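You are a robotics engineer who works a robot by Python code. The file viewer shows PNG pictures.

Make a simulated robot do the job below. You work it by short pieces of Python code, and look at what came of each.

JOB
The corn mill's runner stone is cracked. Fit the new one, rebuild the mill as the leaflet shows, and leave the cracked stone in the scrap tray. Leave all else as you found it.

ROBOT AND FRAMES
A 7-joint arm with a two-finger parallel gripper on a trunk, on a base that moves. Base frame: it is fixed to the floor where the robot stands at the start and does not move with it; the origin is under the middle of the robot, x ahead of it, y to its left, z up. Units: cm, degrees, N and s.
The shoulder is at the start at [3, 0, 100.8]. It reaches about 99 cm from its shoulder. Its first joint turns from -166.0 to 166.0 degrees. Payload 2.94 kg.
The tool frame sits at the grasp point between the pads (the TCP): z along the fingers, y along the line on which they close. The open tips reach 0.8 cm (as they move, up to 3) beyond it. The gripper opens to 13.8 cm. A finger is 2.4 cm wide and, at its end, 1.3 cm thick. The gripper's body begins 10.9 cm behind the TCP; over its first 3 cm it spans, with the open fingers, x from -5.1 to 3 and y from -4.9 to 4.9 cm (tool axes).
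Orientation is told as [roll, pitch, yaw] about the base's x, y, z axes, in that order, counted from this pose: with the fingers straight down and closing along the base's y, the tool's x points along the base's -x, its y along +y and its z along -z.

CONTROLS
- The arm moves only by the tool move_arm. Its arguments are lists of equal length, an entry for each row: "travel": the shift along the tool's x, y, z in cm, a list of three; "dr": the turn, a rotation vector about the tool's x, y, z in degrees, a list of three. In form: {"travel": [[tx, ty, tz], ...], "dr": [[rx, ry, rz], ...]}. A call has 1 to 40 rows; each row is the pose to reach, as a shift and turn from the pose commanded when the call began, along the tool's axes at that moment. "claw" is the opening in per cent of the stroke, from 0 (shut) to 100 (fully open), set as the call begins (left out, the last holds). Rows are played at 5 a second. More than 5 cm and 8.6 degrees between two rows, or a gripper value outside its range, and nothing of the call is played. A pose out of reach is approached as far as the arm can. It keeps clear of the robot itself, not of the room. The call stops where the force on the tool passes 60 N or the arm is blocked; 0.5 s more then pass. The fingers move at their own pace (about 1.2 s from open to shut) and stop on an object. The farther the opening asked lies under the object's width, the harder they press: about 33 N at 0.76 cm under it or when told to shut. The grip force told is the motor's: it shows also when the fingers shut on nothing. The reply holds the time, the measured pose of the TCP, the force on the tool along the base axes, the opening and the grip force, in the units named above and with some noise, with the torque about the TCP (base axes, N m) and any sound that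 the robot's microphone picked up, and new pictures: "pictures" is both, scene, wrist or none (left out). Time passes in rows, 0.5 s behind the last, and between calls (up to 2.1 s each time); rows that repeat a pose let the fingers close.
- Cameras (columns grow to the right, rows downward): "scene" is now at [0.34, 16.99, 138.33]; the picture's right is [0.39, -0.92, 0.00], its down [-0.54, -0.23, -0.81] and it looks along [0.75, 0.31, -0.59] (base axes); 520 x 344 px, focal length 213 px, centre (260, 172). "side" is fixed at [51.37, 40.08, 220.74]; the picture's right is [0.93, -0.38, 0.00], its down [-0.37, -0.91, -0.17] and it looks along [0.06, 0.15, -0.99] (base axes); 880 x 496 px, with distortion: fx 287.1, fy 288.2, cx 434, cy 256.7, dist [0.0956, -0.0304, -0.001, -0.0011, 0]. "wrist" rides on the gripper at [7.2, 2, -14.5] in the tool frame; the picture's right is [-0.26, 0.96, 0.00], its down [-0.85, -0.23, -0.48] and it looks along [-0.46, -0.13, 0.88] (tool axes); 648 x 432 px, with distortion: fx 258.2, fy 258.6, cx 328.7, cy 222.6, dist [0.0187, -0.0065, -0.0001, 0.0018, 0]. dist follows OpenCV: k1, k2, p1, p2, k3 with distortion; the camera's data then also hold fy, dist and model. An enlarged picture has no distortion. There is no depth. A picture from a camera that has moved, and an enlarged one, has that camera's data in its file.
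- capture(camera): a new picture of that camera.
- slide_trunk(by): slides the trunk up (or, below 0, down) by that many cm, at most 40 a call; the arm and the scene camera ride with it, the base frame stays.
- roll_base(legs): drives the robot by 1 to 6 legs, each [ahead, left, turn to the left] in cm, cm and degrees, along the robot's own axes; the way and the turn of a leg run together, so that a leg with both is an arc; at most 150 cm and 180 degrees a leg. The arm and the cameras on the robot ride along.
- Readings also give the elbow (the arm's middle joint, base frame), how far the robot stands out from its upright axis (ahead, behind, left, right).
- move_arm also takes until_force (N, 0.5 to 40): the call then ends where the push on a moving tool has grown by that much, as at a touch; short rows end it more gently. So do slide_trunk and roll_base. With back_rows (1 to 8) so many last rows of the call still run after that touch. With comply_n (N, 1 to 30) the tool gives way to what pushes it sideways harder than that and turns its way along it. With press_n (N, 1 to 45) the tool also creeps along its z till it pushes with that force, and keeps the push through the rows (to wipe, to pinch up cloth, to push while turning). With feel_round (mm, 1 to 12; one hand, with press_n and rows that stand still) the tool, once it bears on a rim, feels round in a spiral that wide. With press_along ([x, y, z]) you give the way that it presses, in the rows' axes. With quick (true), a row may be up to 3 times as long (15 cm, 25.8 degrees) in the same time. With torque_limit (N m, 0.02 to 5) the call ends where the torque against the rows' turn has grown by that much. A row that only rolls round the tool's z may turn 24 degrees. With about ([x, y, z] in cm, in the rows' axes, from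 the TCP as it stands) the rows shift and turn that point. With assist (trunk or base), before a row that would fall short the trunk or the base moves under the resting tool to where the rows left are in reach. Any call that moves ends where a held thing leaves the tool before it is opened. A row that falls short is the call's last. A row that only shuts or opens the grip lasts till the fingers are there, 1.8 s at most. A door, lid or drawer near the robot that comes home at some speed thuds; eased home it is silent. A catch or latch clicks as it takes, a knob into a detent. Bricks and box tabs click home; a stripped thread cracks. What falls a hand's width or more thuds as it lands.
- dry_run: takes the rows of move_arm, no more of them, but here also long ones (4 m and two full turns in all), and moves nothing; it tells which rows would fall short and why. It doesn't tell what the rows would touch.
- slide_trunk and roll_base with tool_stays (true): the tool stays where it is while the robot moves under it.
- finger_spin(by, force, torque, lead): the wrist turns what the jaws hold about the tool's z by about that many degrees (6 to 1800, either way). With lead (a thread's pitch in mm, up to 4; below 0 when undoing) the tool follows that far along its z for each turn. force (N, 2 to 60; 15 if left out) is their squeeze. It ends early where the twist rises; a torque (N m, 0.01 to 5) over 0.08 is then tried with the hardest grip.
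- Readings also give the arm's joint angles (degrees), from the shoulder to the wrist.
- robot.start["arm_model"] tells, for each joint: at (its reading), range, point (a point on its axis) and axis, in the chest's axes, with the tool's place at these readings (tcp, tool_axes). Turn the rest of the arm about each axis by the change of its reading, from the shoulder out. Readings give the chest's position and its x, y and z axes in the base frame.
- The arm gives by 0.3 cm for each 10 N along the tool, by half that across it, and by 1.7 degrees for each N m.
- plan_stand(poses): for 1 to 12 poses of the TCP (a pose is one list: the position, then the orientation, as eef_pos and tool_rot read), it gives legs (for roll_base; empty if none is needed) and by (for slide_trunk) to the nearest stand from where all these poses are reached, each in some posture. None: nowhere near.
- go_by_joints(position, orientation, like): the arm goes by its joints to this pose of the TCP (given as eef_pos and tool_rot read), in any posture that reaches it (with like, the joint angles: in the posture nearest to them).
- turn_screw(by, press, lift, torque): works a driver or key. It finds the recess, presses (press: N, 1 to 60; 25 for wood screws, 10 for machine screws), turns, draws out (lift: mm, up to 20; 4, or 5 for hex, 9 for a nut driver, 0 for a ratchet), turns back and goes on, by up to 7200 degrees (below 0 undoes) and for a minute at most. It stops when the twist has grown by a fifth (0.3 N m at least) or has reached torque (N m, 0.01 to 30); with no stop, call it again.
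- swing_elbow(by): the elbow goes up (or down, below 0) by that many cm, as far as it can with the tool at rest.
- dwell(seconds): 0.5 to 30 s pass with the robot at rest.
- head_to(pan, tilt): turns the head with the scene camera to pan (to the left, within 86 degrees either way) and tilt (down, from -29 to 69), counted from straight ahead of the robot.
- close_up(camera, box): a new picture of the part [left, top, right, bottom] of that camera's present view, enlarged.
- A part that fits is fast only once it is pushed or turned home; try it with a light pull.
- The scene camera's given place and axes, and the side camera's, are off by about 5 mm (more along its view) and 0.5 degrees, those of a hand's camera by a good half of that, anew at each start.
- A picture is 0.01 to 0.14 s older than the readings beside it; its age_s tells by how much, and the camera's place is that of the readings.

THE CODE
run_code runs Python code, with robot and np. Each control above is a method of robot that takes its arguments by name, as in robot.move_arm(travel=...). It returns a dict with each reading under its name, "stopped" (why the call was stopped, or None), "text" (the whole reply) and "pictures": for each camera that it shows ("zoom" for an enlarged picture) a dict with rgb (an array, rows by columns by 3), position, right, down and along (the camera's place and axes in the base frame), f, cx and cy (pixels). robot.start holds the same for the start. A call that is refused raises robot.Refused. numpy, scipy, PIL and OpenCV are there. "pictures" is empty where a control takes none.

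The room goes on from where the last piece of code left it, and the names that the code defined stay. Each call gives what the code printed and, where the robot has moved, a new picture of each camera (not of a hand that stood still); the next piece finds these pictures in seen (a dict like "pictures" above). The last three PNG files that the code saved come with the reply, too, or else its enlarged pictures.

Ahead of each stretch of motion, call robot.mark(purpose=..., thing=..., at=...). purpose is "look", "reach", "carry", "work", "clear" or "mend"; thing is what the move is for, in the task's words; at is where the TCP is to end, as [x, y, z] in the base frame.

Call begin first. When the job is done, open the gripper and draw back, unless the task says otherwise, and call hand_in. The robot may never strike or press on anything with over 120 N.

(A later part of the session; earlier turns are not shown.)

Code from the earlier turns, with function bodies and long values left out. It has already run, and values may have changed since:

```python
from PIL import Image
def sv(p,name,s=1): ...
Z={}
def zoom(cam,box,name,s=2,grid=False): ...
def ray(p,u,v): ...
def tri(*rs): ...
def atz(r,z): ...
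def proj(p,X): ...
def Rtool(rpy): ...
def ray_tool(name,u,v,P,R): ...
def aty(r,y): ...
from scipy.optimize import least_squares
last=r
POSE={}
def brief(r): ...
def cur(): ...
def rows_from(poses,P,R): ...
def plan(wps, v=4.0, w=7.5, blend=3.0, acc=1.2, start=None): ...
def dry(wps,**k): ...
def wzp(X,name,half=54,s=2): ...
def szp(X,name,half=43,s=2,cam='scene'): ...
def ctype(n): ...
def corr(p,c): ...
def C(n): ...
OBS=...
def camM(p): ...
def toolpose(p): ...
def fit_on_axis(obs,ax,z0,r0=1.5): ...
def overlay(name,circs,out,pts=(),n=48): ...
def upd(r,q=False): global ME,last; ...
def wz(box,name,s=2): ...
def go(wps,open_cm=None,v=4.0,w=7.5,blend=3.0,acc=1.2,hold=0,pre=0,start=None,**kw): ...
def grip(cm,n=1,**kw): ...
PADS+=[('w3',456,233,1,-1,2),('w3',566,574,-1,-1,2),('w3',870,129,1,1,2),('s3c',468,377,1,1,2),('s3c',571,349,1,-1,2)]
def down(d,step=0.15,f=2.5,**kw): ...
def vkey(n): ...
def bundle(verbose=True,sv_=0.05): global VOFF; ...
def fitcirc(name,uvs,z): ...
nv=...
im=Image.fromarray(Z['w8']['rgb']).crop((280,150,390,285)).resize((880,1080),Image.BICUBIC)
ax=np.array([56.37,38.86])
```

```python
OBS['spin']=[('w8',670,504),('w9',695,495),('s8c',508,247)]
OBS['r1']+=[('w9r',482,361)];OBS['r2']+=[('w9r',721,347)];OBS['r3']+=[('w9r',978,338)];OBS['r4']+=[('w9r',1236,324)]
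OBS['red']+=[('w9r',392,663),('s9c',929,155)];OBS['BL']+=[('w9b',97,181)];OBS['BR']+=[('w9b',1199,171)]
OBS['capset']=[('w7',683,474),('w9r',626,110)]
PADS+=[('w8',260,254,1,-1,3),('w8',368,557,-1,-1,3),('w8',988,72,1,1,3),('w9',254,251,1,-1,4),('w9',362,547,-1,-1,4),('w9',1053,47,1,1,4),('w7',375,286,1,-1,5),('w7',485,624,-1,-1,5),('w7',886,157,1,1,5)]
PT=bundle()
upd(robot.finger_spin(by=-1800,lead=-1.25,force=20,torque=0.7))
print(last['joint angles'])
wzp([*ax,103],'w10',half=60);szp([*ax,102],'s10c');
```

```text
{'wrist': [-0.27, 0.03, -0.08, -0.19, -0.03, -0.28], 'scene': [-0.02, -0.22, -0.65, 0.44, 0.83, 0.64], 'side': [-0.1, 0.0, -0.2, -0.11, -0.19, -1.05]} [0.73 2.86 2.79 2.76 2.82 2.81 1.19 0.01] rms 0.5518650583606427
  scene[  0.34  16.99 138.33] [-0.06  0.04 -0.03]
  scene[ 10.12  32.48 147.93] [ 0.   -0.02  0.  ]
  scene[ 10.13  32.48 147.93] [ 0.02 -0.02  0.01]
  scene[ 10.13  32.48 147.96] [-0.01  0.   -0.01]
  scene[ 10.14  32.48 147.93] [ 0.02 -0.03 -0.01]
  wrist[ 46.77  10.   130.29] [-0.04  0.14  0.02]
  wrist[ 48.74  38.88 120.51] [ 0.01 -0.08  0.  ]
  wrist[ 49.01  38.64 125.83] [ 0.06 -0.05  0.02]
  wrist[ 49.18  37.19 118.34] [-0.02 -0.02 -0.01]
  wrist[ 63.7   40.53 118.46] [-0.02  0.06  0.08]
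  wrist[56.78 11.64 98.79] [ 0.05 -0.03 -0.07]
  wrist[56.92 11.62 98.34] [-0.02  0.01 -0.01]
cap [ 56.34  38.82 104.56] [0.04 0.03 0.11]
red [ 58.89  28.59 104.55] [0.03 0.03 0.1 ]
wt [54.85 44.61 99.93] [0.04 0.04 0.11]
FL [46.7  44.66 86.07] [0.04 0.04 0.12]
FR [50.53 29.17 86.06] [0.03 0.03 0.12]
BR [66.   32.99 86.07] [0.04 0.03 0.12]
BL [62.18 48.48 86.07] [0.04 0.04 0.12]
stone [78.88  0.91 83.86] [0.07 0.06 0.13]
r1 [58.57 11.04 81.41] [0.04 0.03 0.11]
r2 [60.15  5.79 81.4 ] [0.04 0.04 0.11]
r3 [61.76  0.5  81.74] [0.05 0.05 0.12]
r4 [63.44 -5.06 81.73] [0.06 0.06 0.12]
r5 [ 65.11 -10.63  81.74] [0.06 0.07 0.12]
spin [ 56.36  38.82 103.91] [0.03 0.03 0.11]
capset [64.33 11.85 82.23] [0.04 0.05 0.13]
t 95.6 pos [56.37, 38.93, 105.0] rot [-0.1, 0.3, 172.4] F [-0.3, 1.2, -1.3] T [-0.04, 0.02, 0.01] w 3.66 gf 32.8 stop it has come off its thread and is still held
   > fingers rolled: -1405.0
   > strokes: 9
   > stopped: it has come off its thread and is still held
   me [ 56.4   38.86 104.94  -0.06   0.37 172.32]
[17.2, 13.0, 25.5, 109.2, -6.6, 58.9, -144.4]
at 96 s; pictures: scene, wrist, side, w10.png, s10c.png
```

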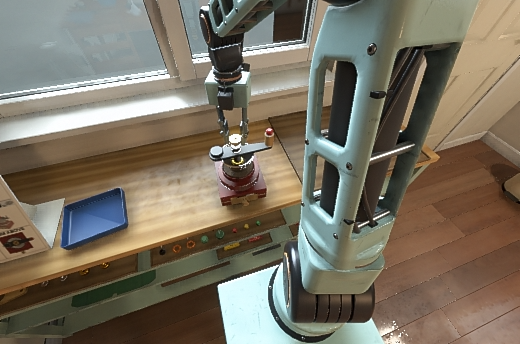

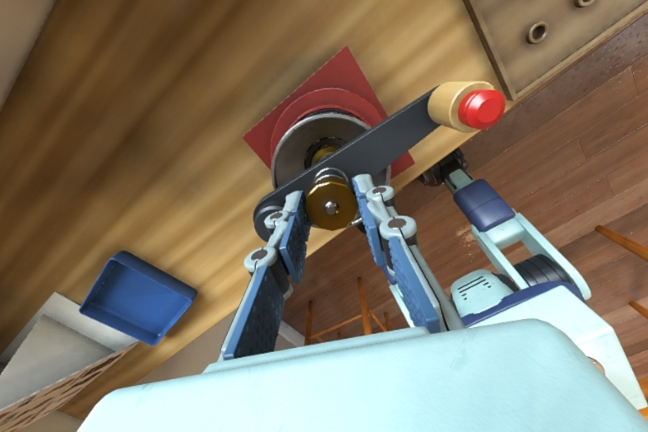

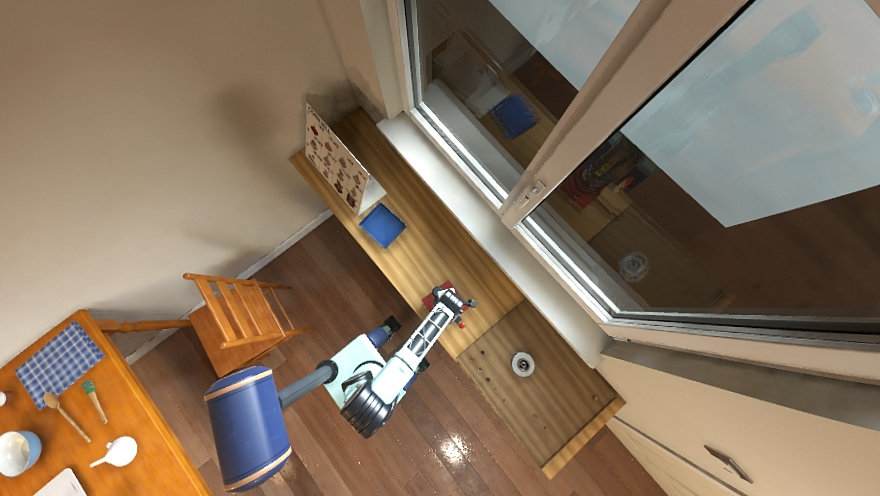

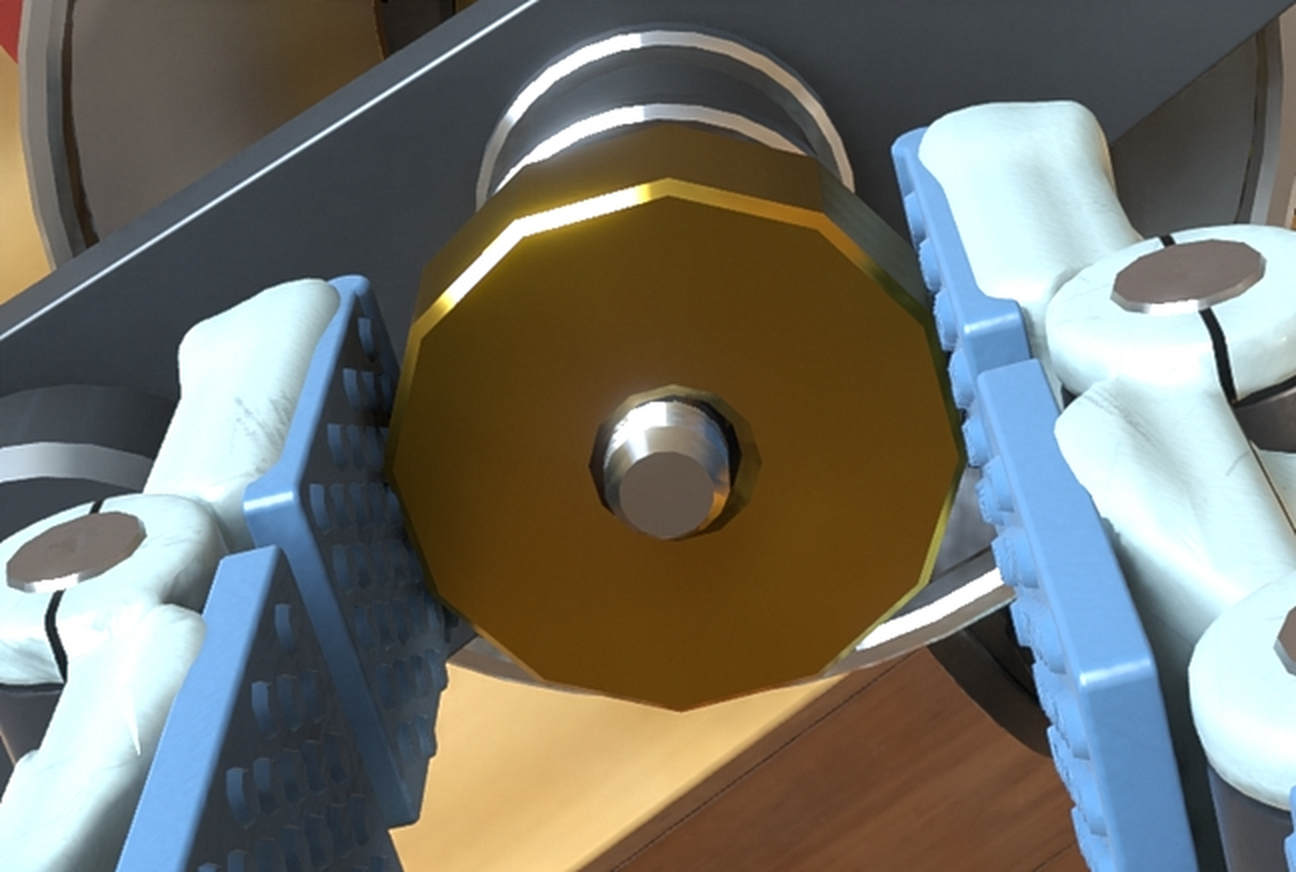

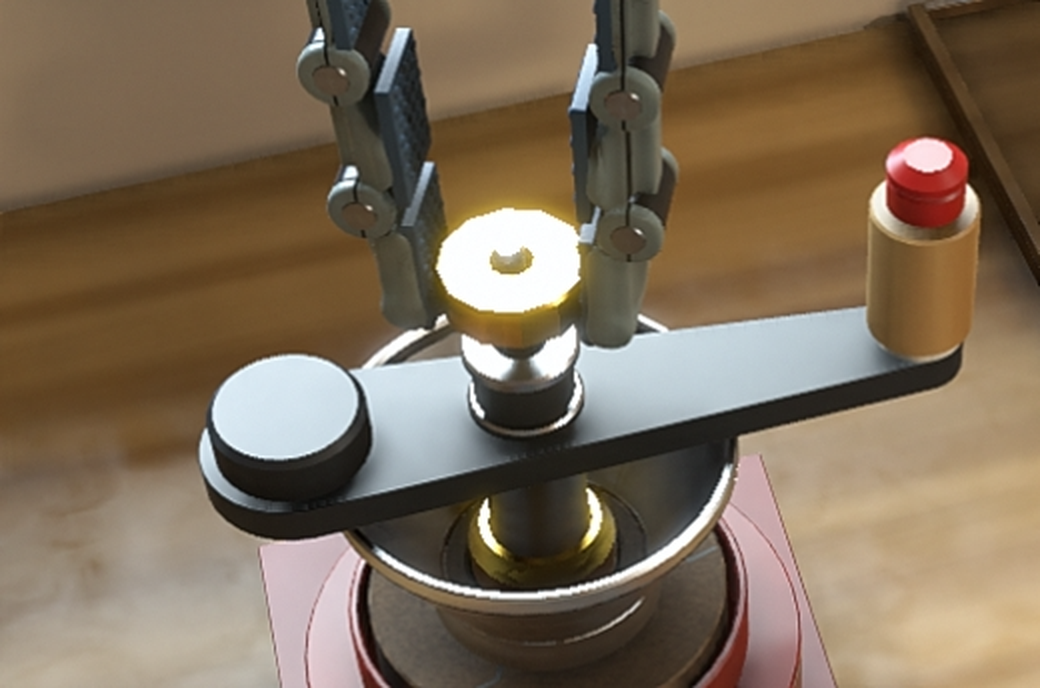

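```python
ax=np.array([56.36,38.82]); NUT_OFF=ME.copy()
r1=PT['r1']
robot.mark(purpose='carry',thing='brass nut',at=[r1[0],r1[1],84.1])
wps=[[ME[0],ME[1],108.0,172.3],[ME[0],ME[1],111,165],[57.5,17,110,85],[*r1[:2],99,45],[*r1[:2],89,17],[*r1[:2],85.0,17]]
go(wps,blend=[0.5,1.5,5,4,1],acc=0.8,w=8.2)
wzp([*r1[:2],83],'w11',half=60);
```

```text
t 101.3 pos [58.42, 11.04, 84.96] rot [-0.3, 0.0, 17.1] F [0.1, 0.0, -0.4] T [0.02, 0.03, -0.01] w 3.66 gf 31.9 stop None
   > joints allow a turn about the tool's z of: [260.0, -190.0]
   me [58.44 11.09 84.81 -0.06 -0.   17.2 ]
at 101 s; pictures: scene, wrist, side, w11.png
```

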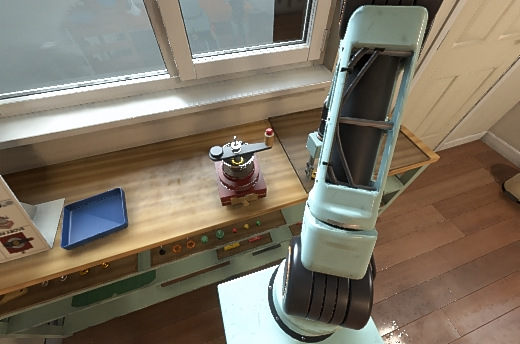

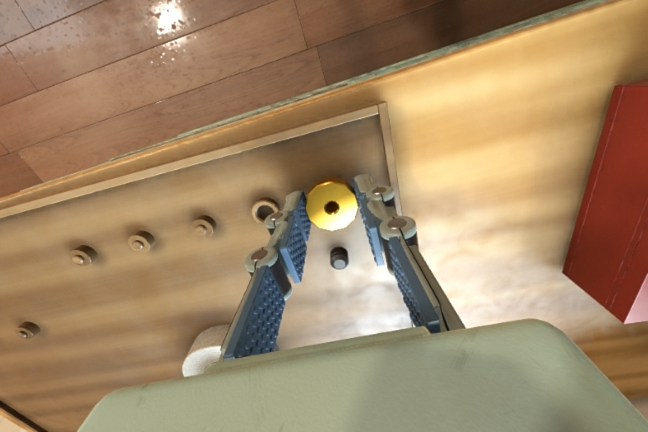

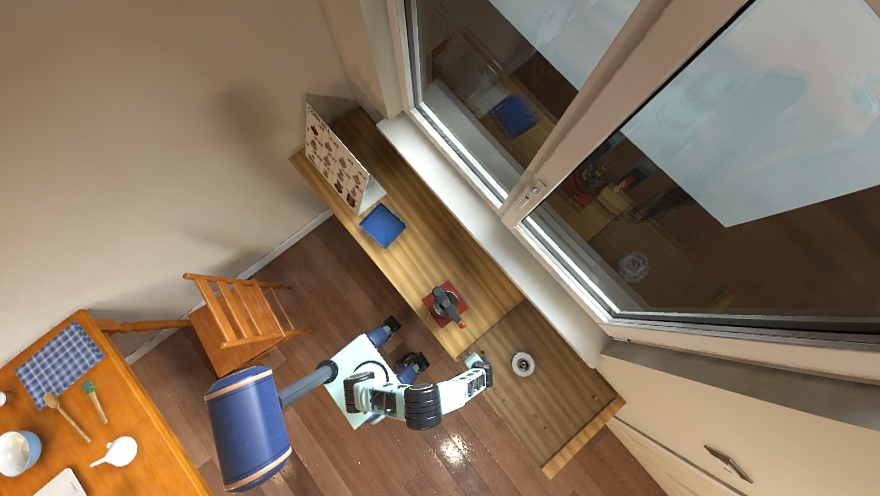

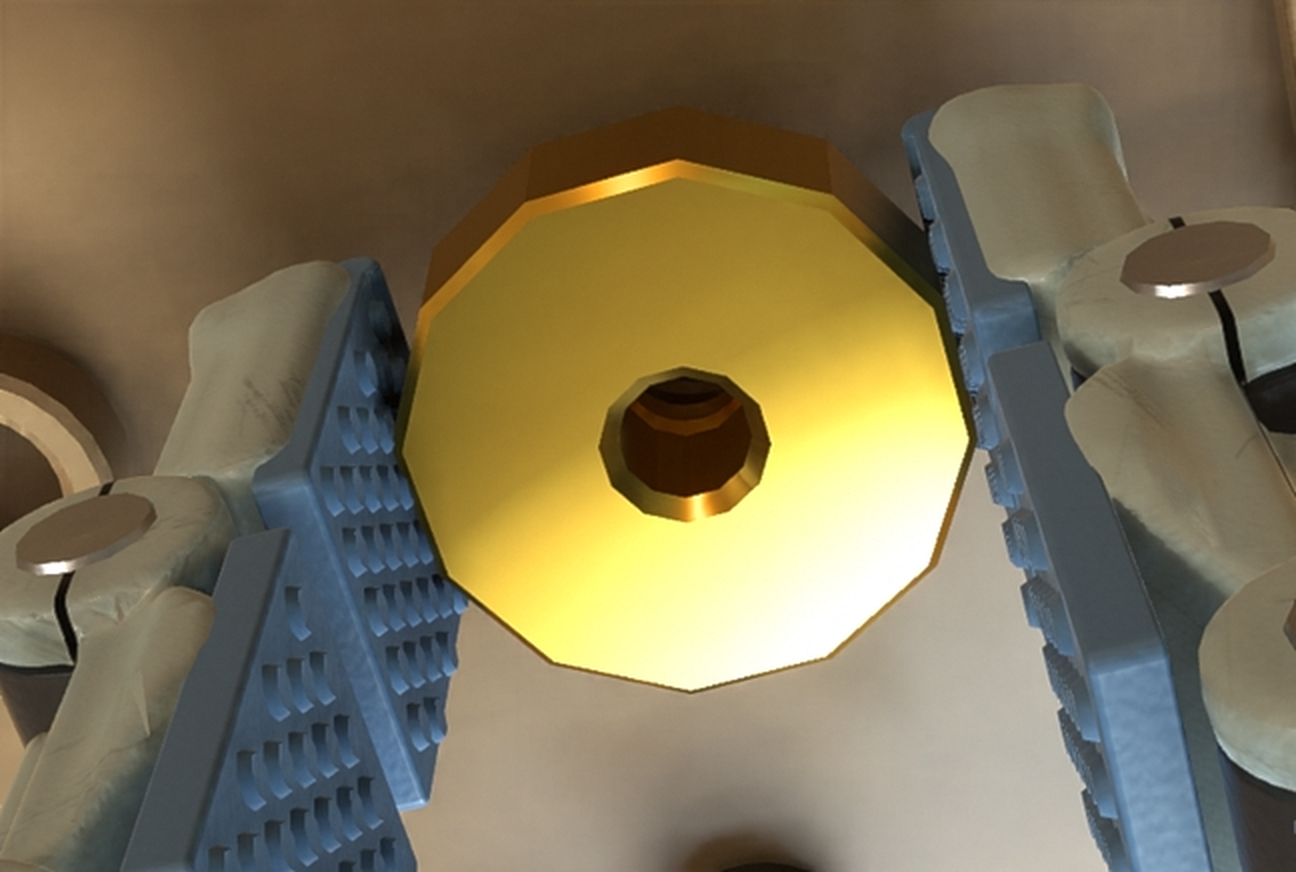

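```python
r=down(1.3)
if r['stopped']:
    NUT_SET=ME.copy()
    robot.mark(purpose='clear',thing='brass nut',at=ME[:3].tolist())
    grip(4.8)
wzp([*ME[:2],82.5],'w12',half=60)
szp([*ax,101],'s12');
overlay('s12',[[*ax,101.1,1.5],[*ax,100.75,1.5],[*ax,99.1,1.5],[*ax,98.75,1.5]],'o1',[PT['spin']])
Image.open('o1.png').crop((380,200,660,480)).resize((980,980),Image.BICUBIC).save('o1.png')
Image.open('s12.png').crop((380,200,660,480)).resize((980,980),Image.BICUBIC).save('o2.png')
```

```text
t 102.7 pos [58.59, 11.11, 84.61] rot [-0.3, -0.1, 17.2] F [0.4, 0.6, -0.4] T [-0.02, -0.02, 0.03] w 3.66 gf 31.8 stop stopped in row 5: the force on the tool changed by as much as was asked; the commanded pose now lies on the row's line, as far along as the tool got
   > joints allow a turn about the tool's z of: [260.0, -190.0]
   > stopped in row 5: the force on the tool changed by as much as was asked; the commanded pose now lies on the row's line, as far along as the tool got
   me [58.51 10.97 84.68 -0.06 -0.1  17.19]
t 103.2 pos [58.58, 11.1, 84.61] rot [-0.3, -0.1, 17.2] F [-0.5, 0.2, 1.5] T [0.02, 0.0, -0.02] w 4.77 gf 0.1 stop None
   > mean force: [0.23, 0.56, 0.0]
   > joints allow a turn about the tool's z of: [260.0, -190.0]
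   me [58.5  10.97 84.68 -0.06 -0.09 17.19]
at 103 s; pictures: scene, wrist, side, s12.png, o1.png, o2.png
```

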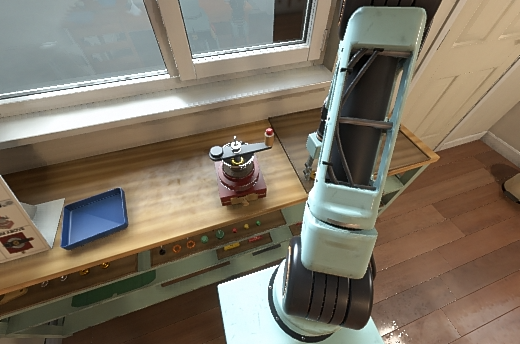

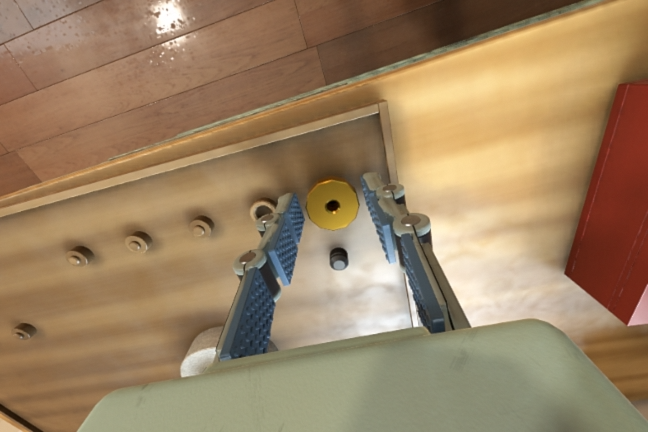

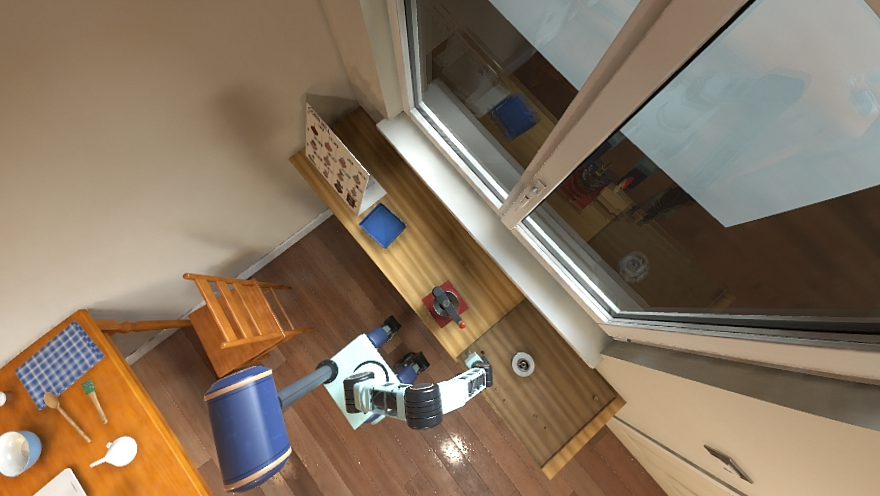

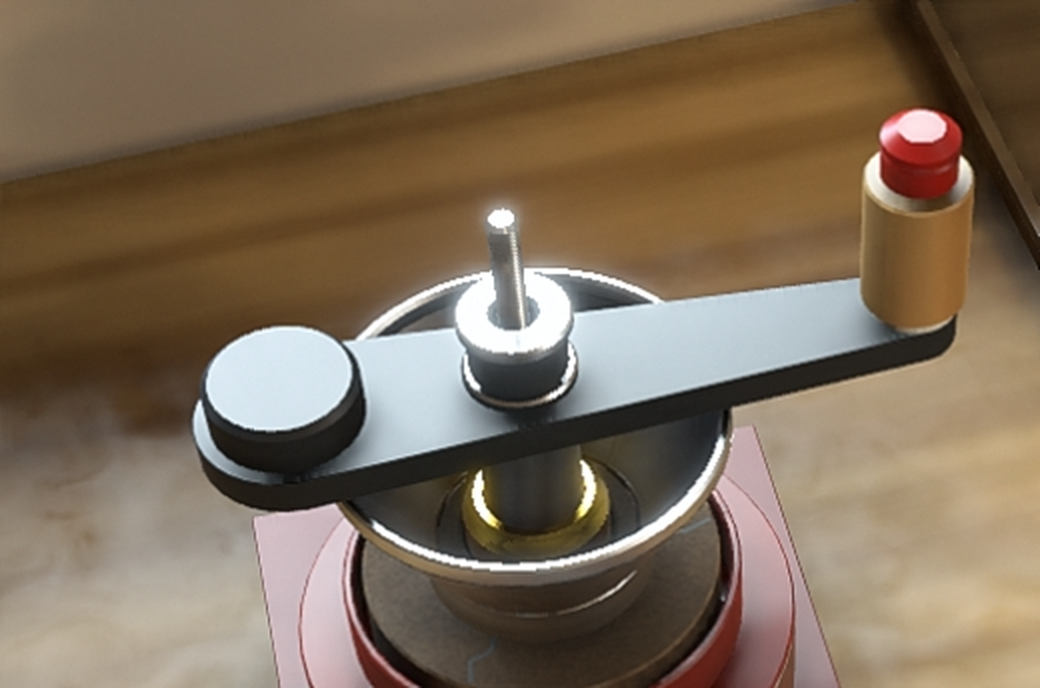

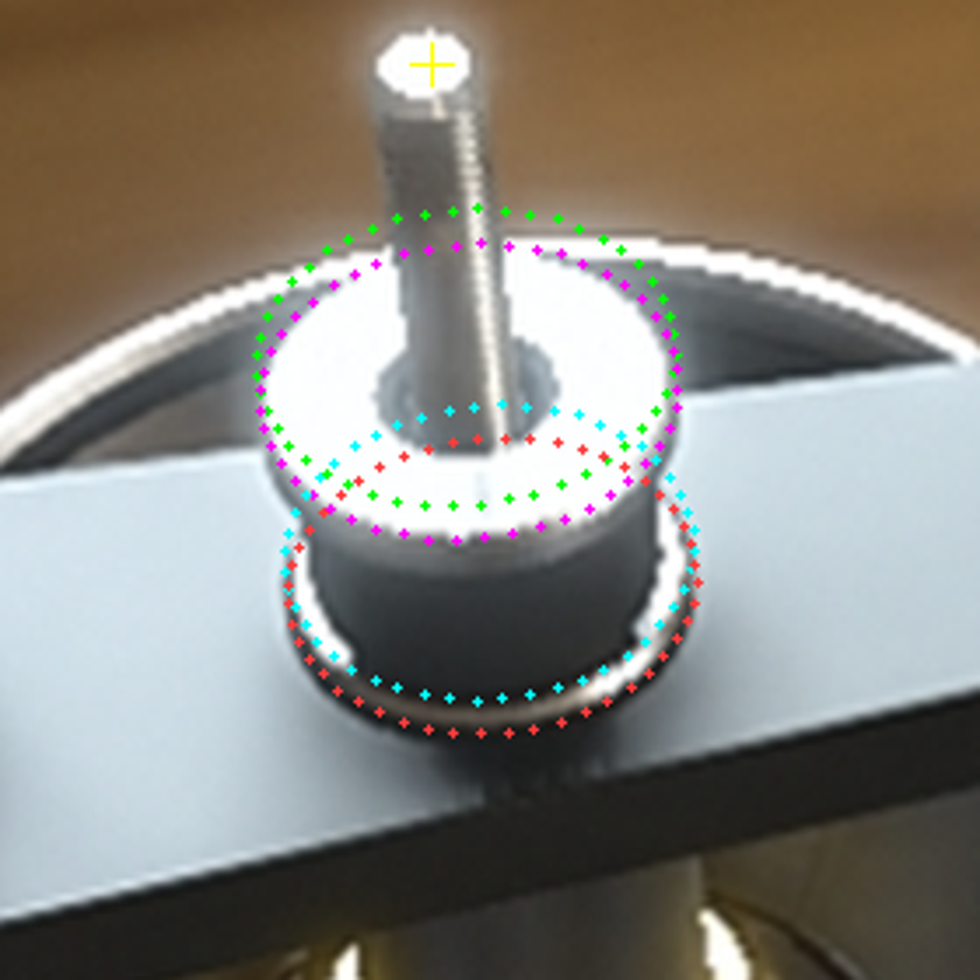

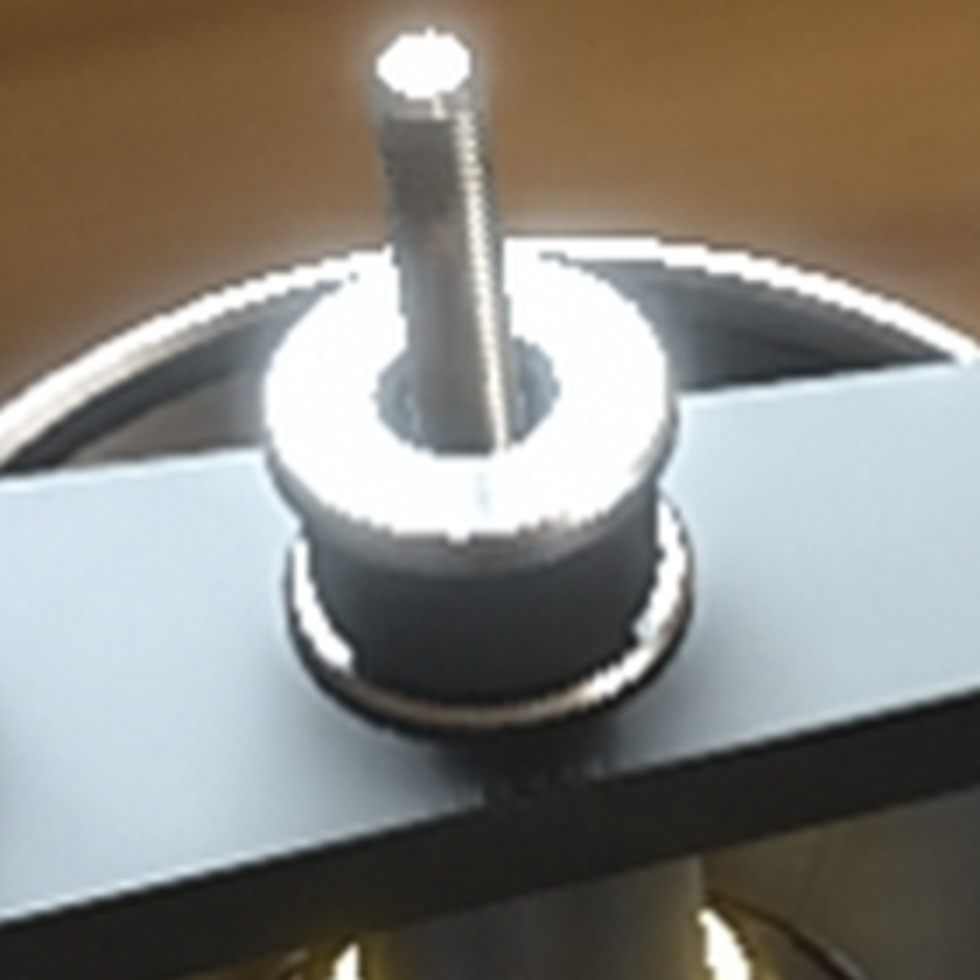

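View /workdir/runs/start0/w12.png

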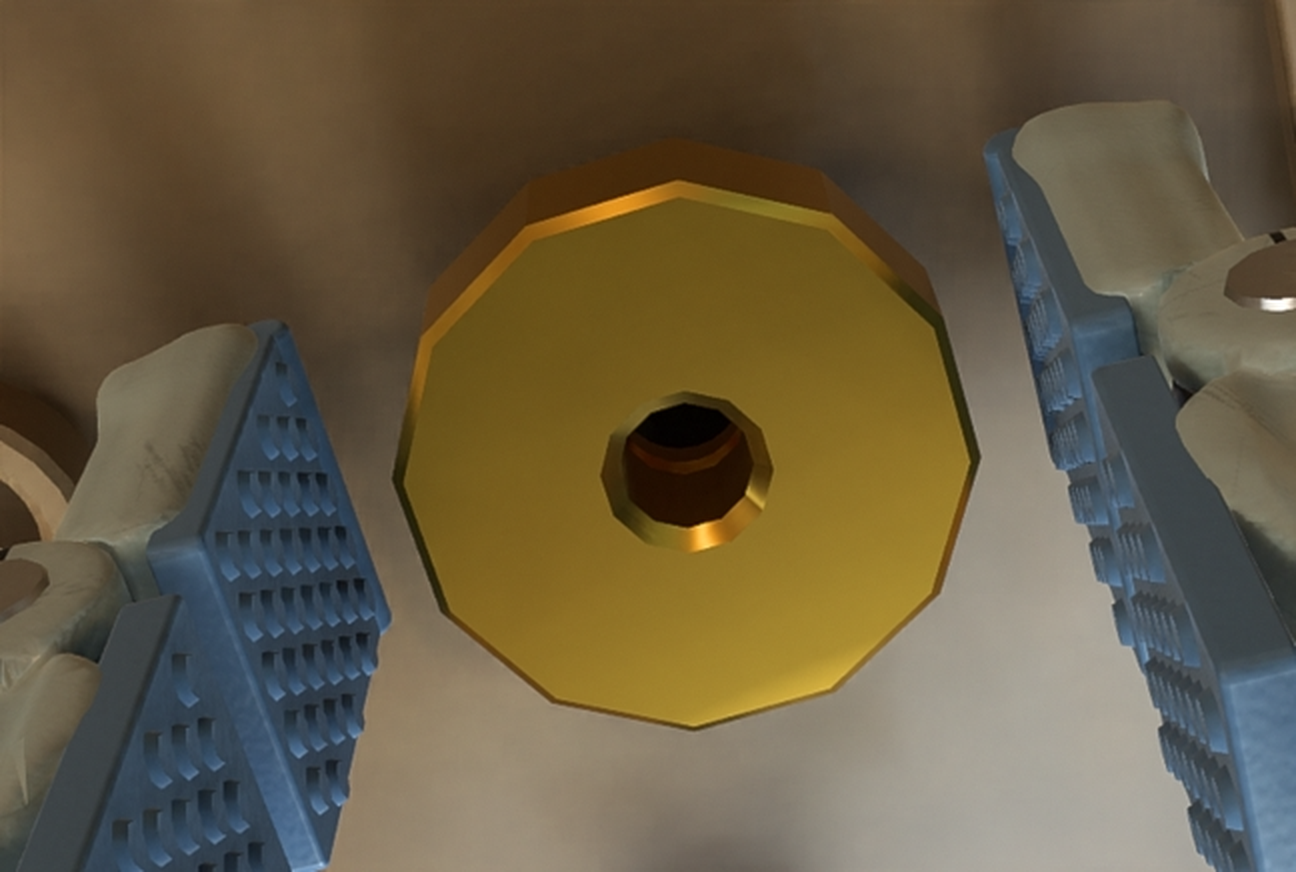

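```python
robot.mark(purpose='reach',thing='upper washer',at=[*ax,103.0])
go([[ME[0],ME[1],100,17],[58,18,111,17],[*ax,111,17],[*ax,103.0,17]],blend=[5,5,2.5],open_cm=4.4,hold=1)
wzp([*ax,101.5],'w13');szp([*ax,101],'s13');
```

```text
t 107.2 pos [56.54, 38.97, 102.89] rot [0.2, 0.0, 17.0] F [-0.4, -0.1, -0.6] T [-0.01, 0.03, -0.04] w 4.37 gf 0.0 stop None
   > joints allow a turn about the tool's z of: [170.0, -230.0]
   me [ 56.59  38.92 102.83   0.24   0.08  17.14]
at 107 s; pictures: scene, wrist, side, w13.png, s13.png
```

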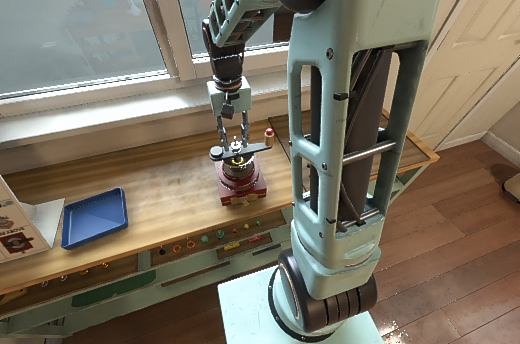

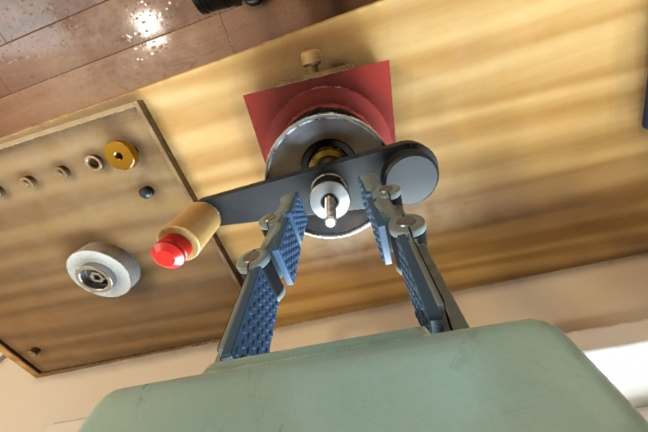

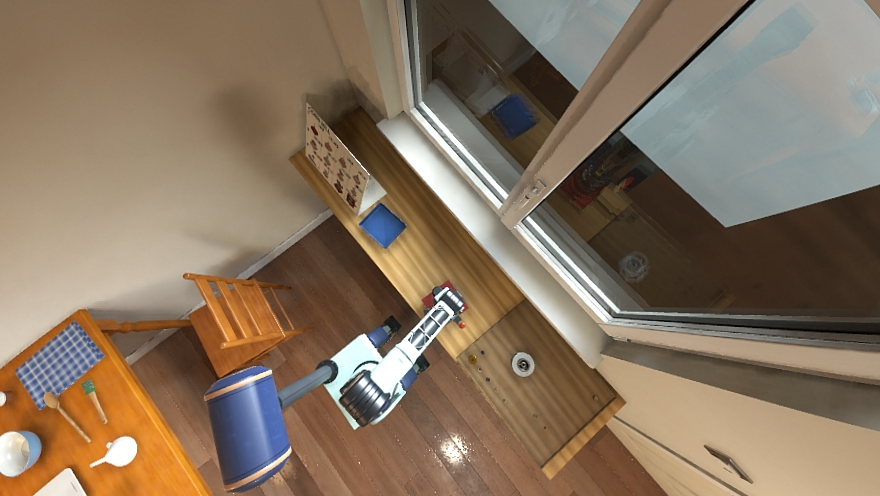

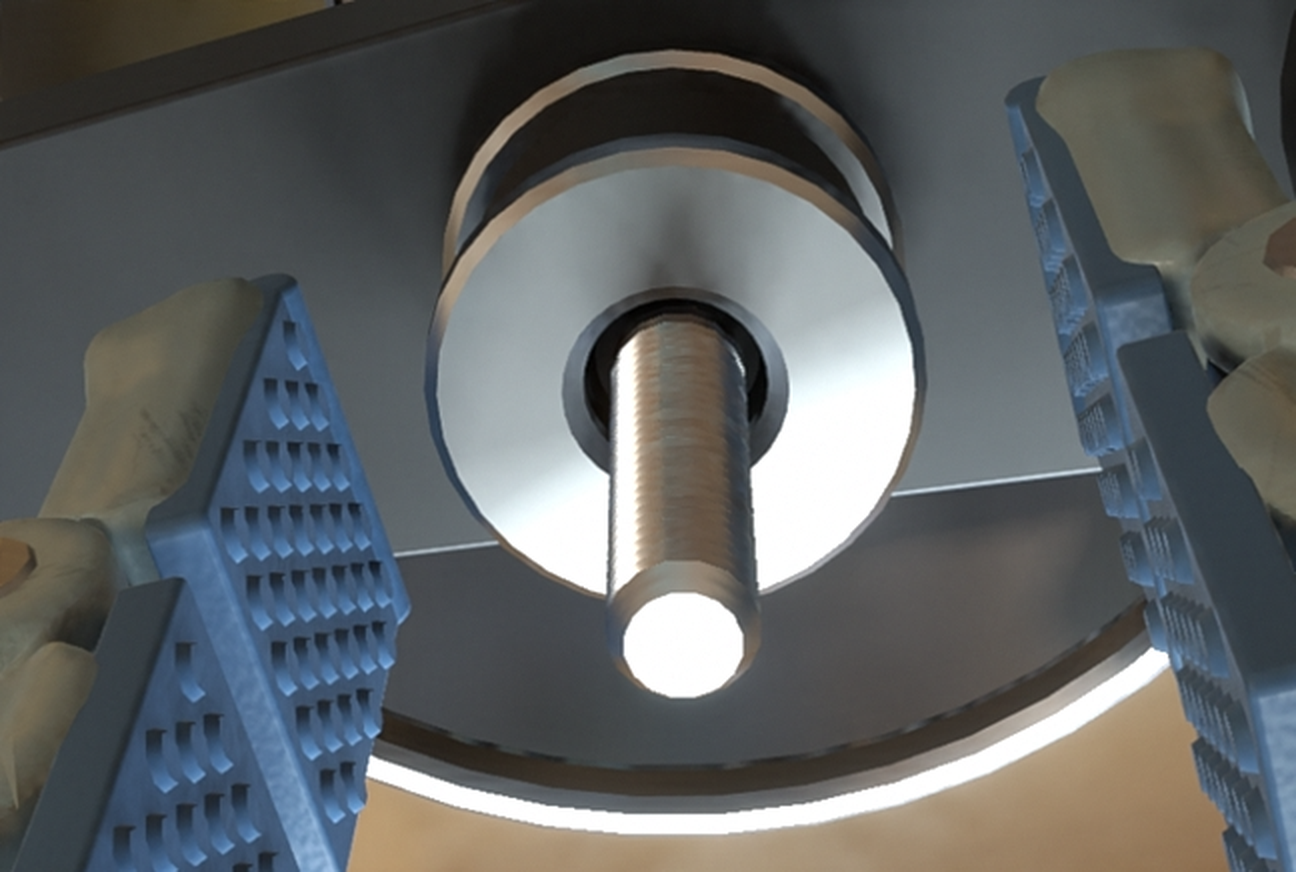

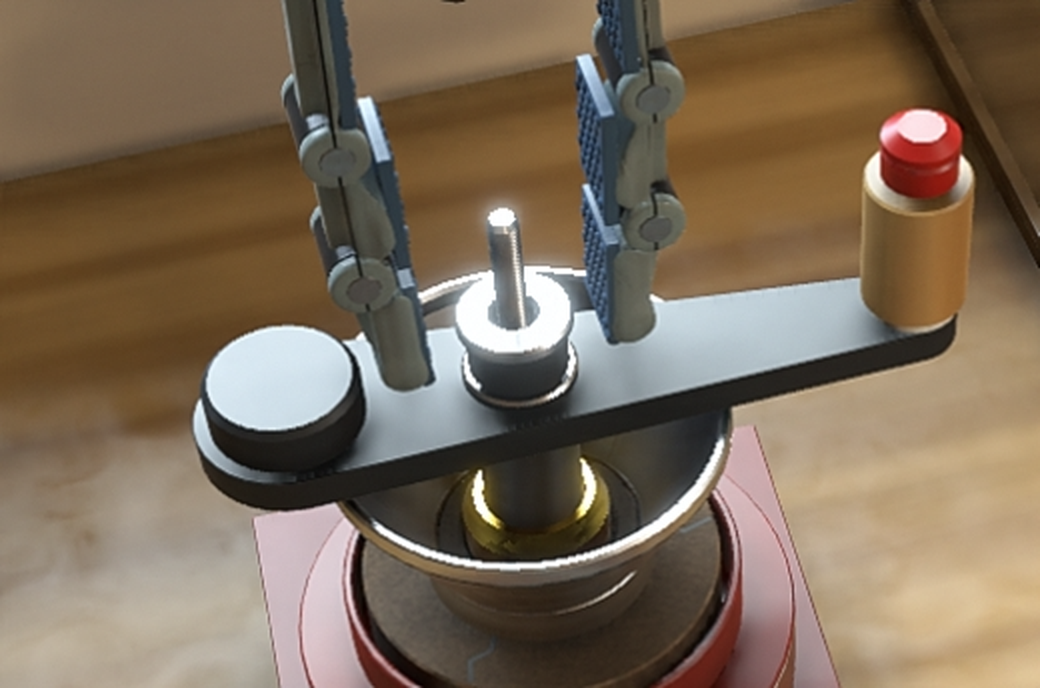

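```python
print(atz(ray(C('w13'),683,645),103.91), fitcirc('w13',[(563,390),(789,385),(675,287),(600,462),(755,462),(595,318),(757,318)],100.75))
go([[*ax,103.05,17]],open_cm=3.7)
grip(2.4)
W1_GRIP=ME.copy()
wzp([*ax,101.5],'w14');
```

```text
[ 56.44  38.81 103.91] (array([56.44, 38.8 ,  0.66]), 0.01)
t 107.8 pos [56.17, 38.9, 103.14] rot [-0.2, 0.2, 16.5] F [-0.1, -0.1, 0.1] T [-0.03, 0.01, 0.03] w 3.7 gf 0.2 stop None
   > joints allow a turn about the tool's z of: [170.0, -190.0]
   me [ 56.26  38.89 103.02  -0.09   0.13  16.6 ]
t 108.5 pos [56.16, 38.88, 103.14] rot [-0.2, 0.2, 16.5] F [-0.6, 0.7, -0.7] T [0.0, -0.04, -0.01] w 2.99 gf 18.7 stop None
   > mean force: [0.14, -0.16, 0.1]
   > joints allow a turn about the tool's z of: [170.0, -190.0]
   me [ 56.26  38.88 103.02  -0.09   0.14  16.59]
at 109 s; pictures: scene, wrist, side, w14.png
```

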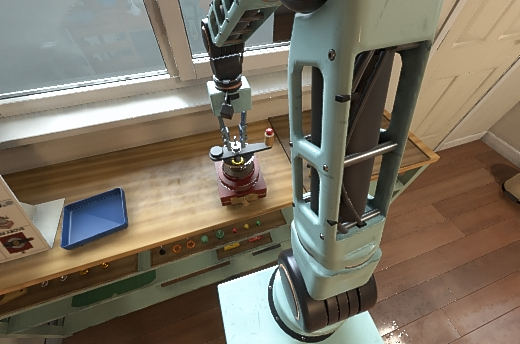

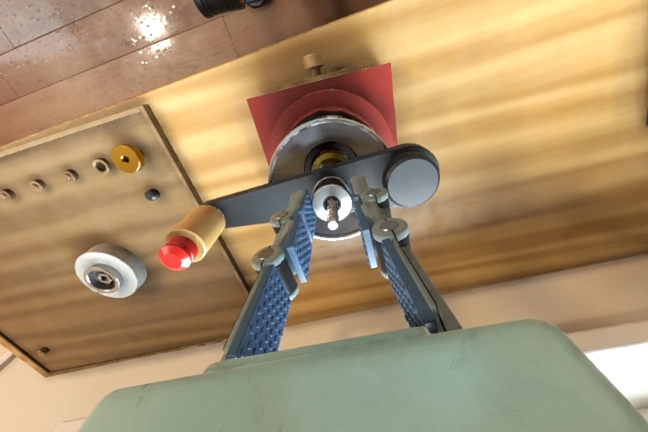

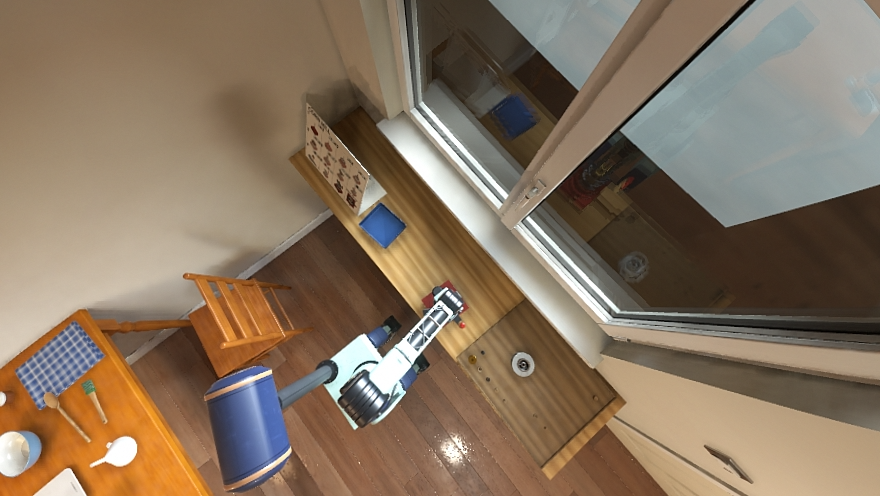

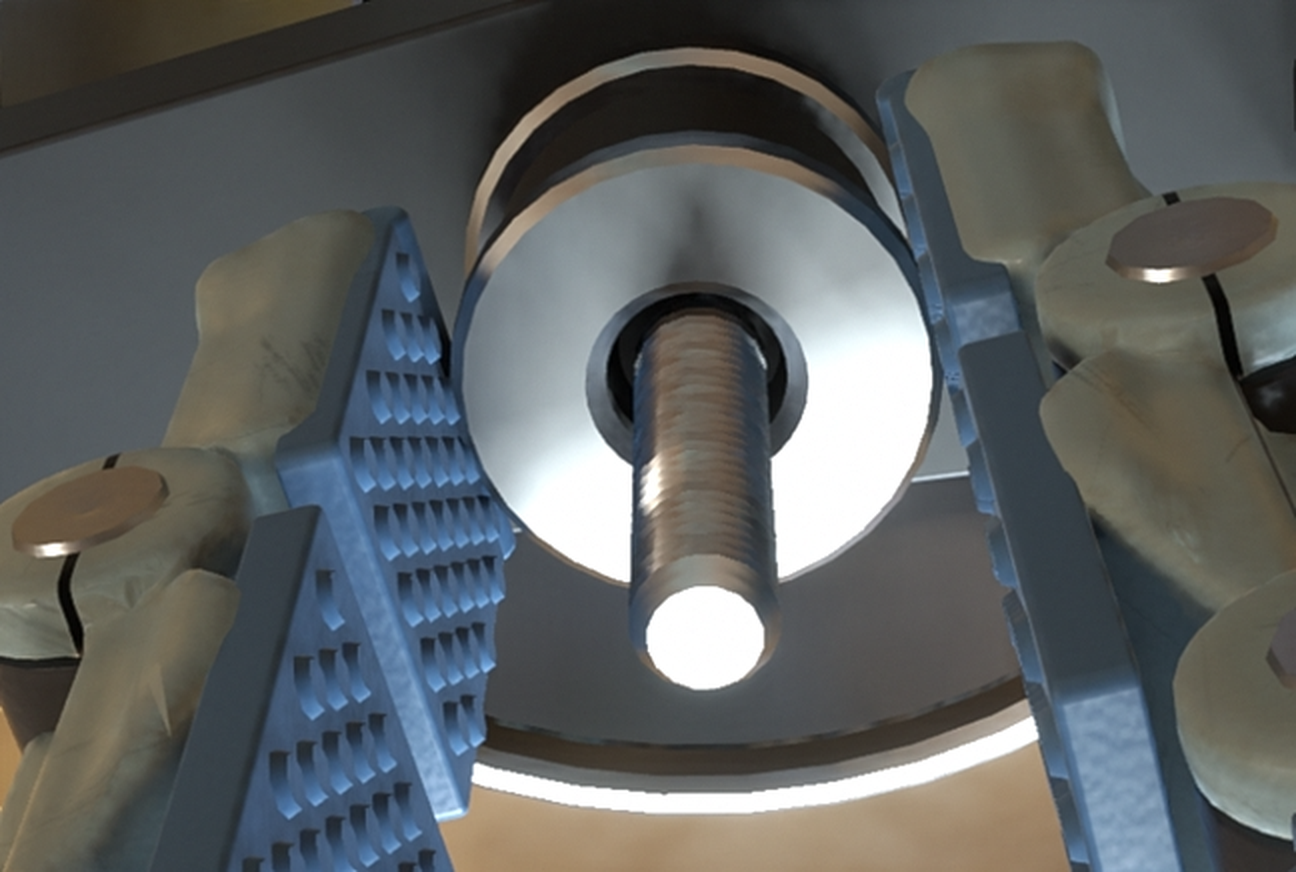

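```python
def inhand(name,uvs,zt):
    P,rp,_=POSE[name]; R=Rtool(rp); Q=[]
    for uv in uvs:
        o,d=ray(C(name),*uv); Q.append(atz((R.T@(o-P),R.T@d),zt)[:2])
    Q=np.array(Q)
    if len(Q)==1: return Q[0]
    s=least_squares(lambda q:np.linalg.norm(Q-q[:2],axis=1)-q[2],[*Q.mean(0),1.]); return s.x
h=inhand('w14',[(586,385),(807,380),(697,282),(620,456),(775,455)],2.27);print(h, atz(ray(C('w14'),705,638),103.91))
def tcp_for(X,h,zt,yaw): return np.array(X)-Rtool([0,0,yaw])@[h[0],h[1],zt]
r3=PT['r3']; tg=tcp_for([r3[0],r3[1],82.3],h,2.62,17);print(tg)
robot.mark(purpose='carry',thing='upper washer',at=[tg[0],tg[1],84.0])
go([[ME[0],ME[1],107,16.6],[ME[0],ME[1],110.5,17],[60,12,110,17],[*tg[:2],97,17],[*tg,17]],blend=[0.3,1.7,6,5],acc=0.8,hold=1)
wzp([*r3[:2],82.5],'w15');wzp(PT['r3'],'w15b',half=110);
```

```text
[-0.16  0.    0.67] [ 56.39  38.94 103.91]
[61.61  0.46 84.92]
t 113.0 pos [61.6, 0.53, 85.1] rot [-0.2, 0.0, 17.2] F [0.2, 0.3, -1.8] T [-0.06, 0.02, 0.02] w 2.99 gf 18.7 stop None
   > joints allow a turn about the tool's z of: [260.0, -170.0]
   me [61.65  0.34 85.1  -0.1   0.03 17.01]
at 113 s; pictures: scene, wrist, side, w15.png, w15b.png
```

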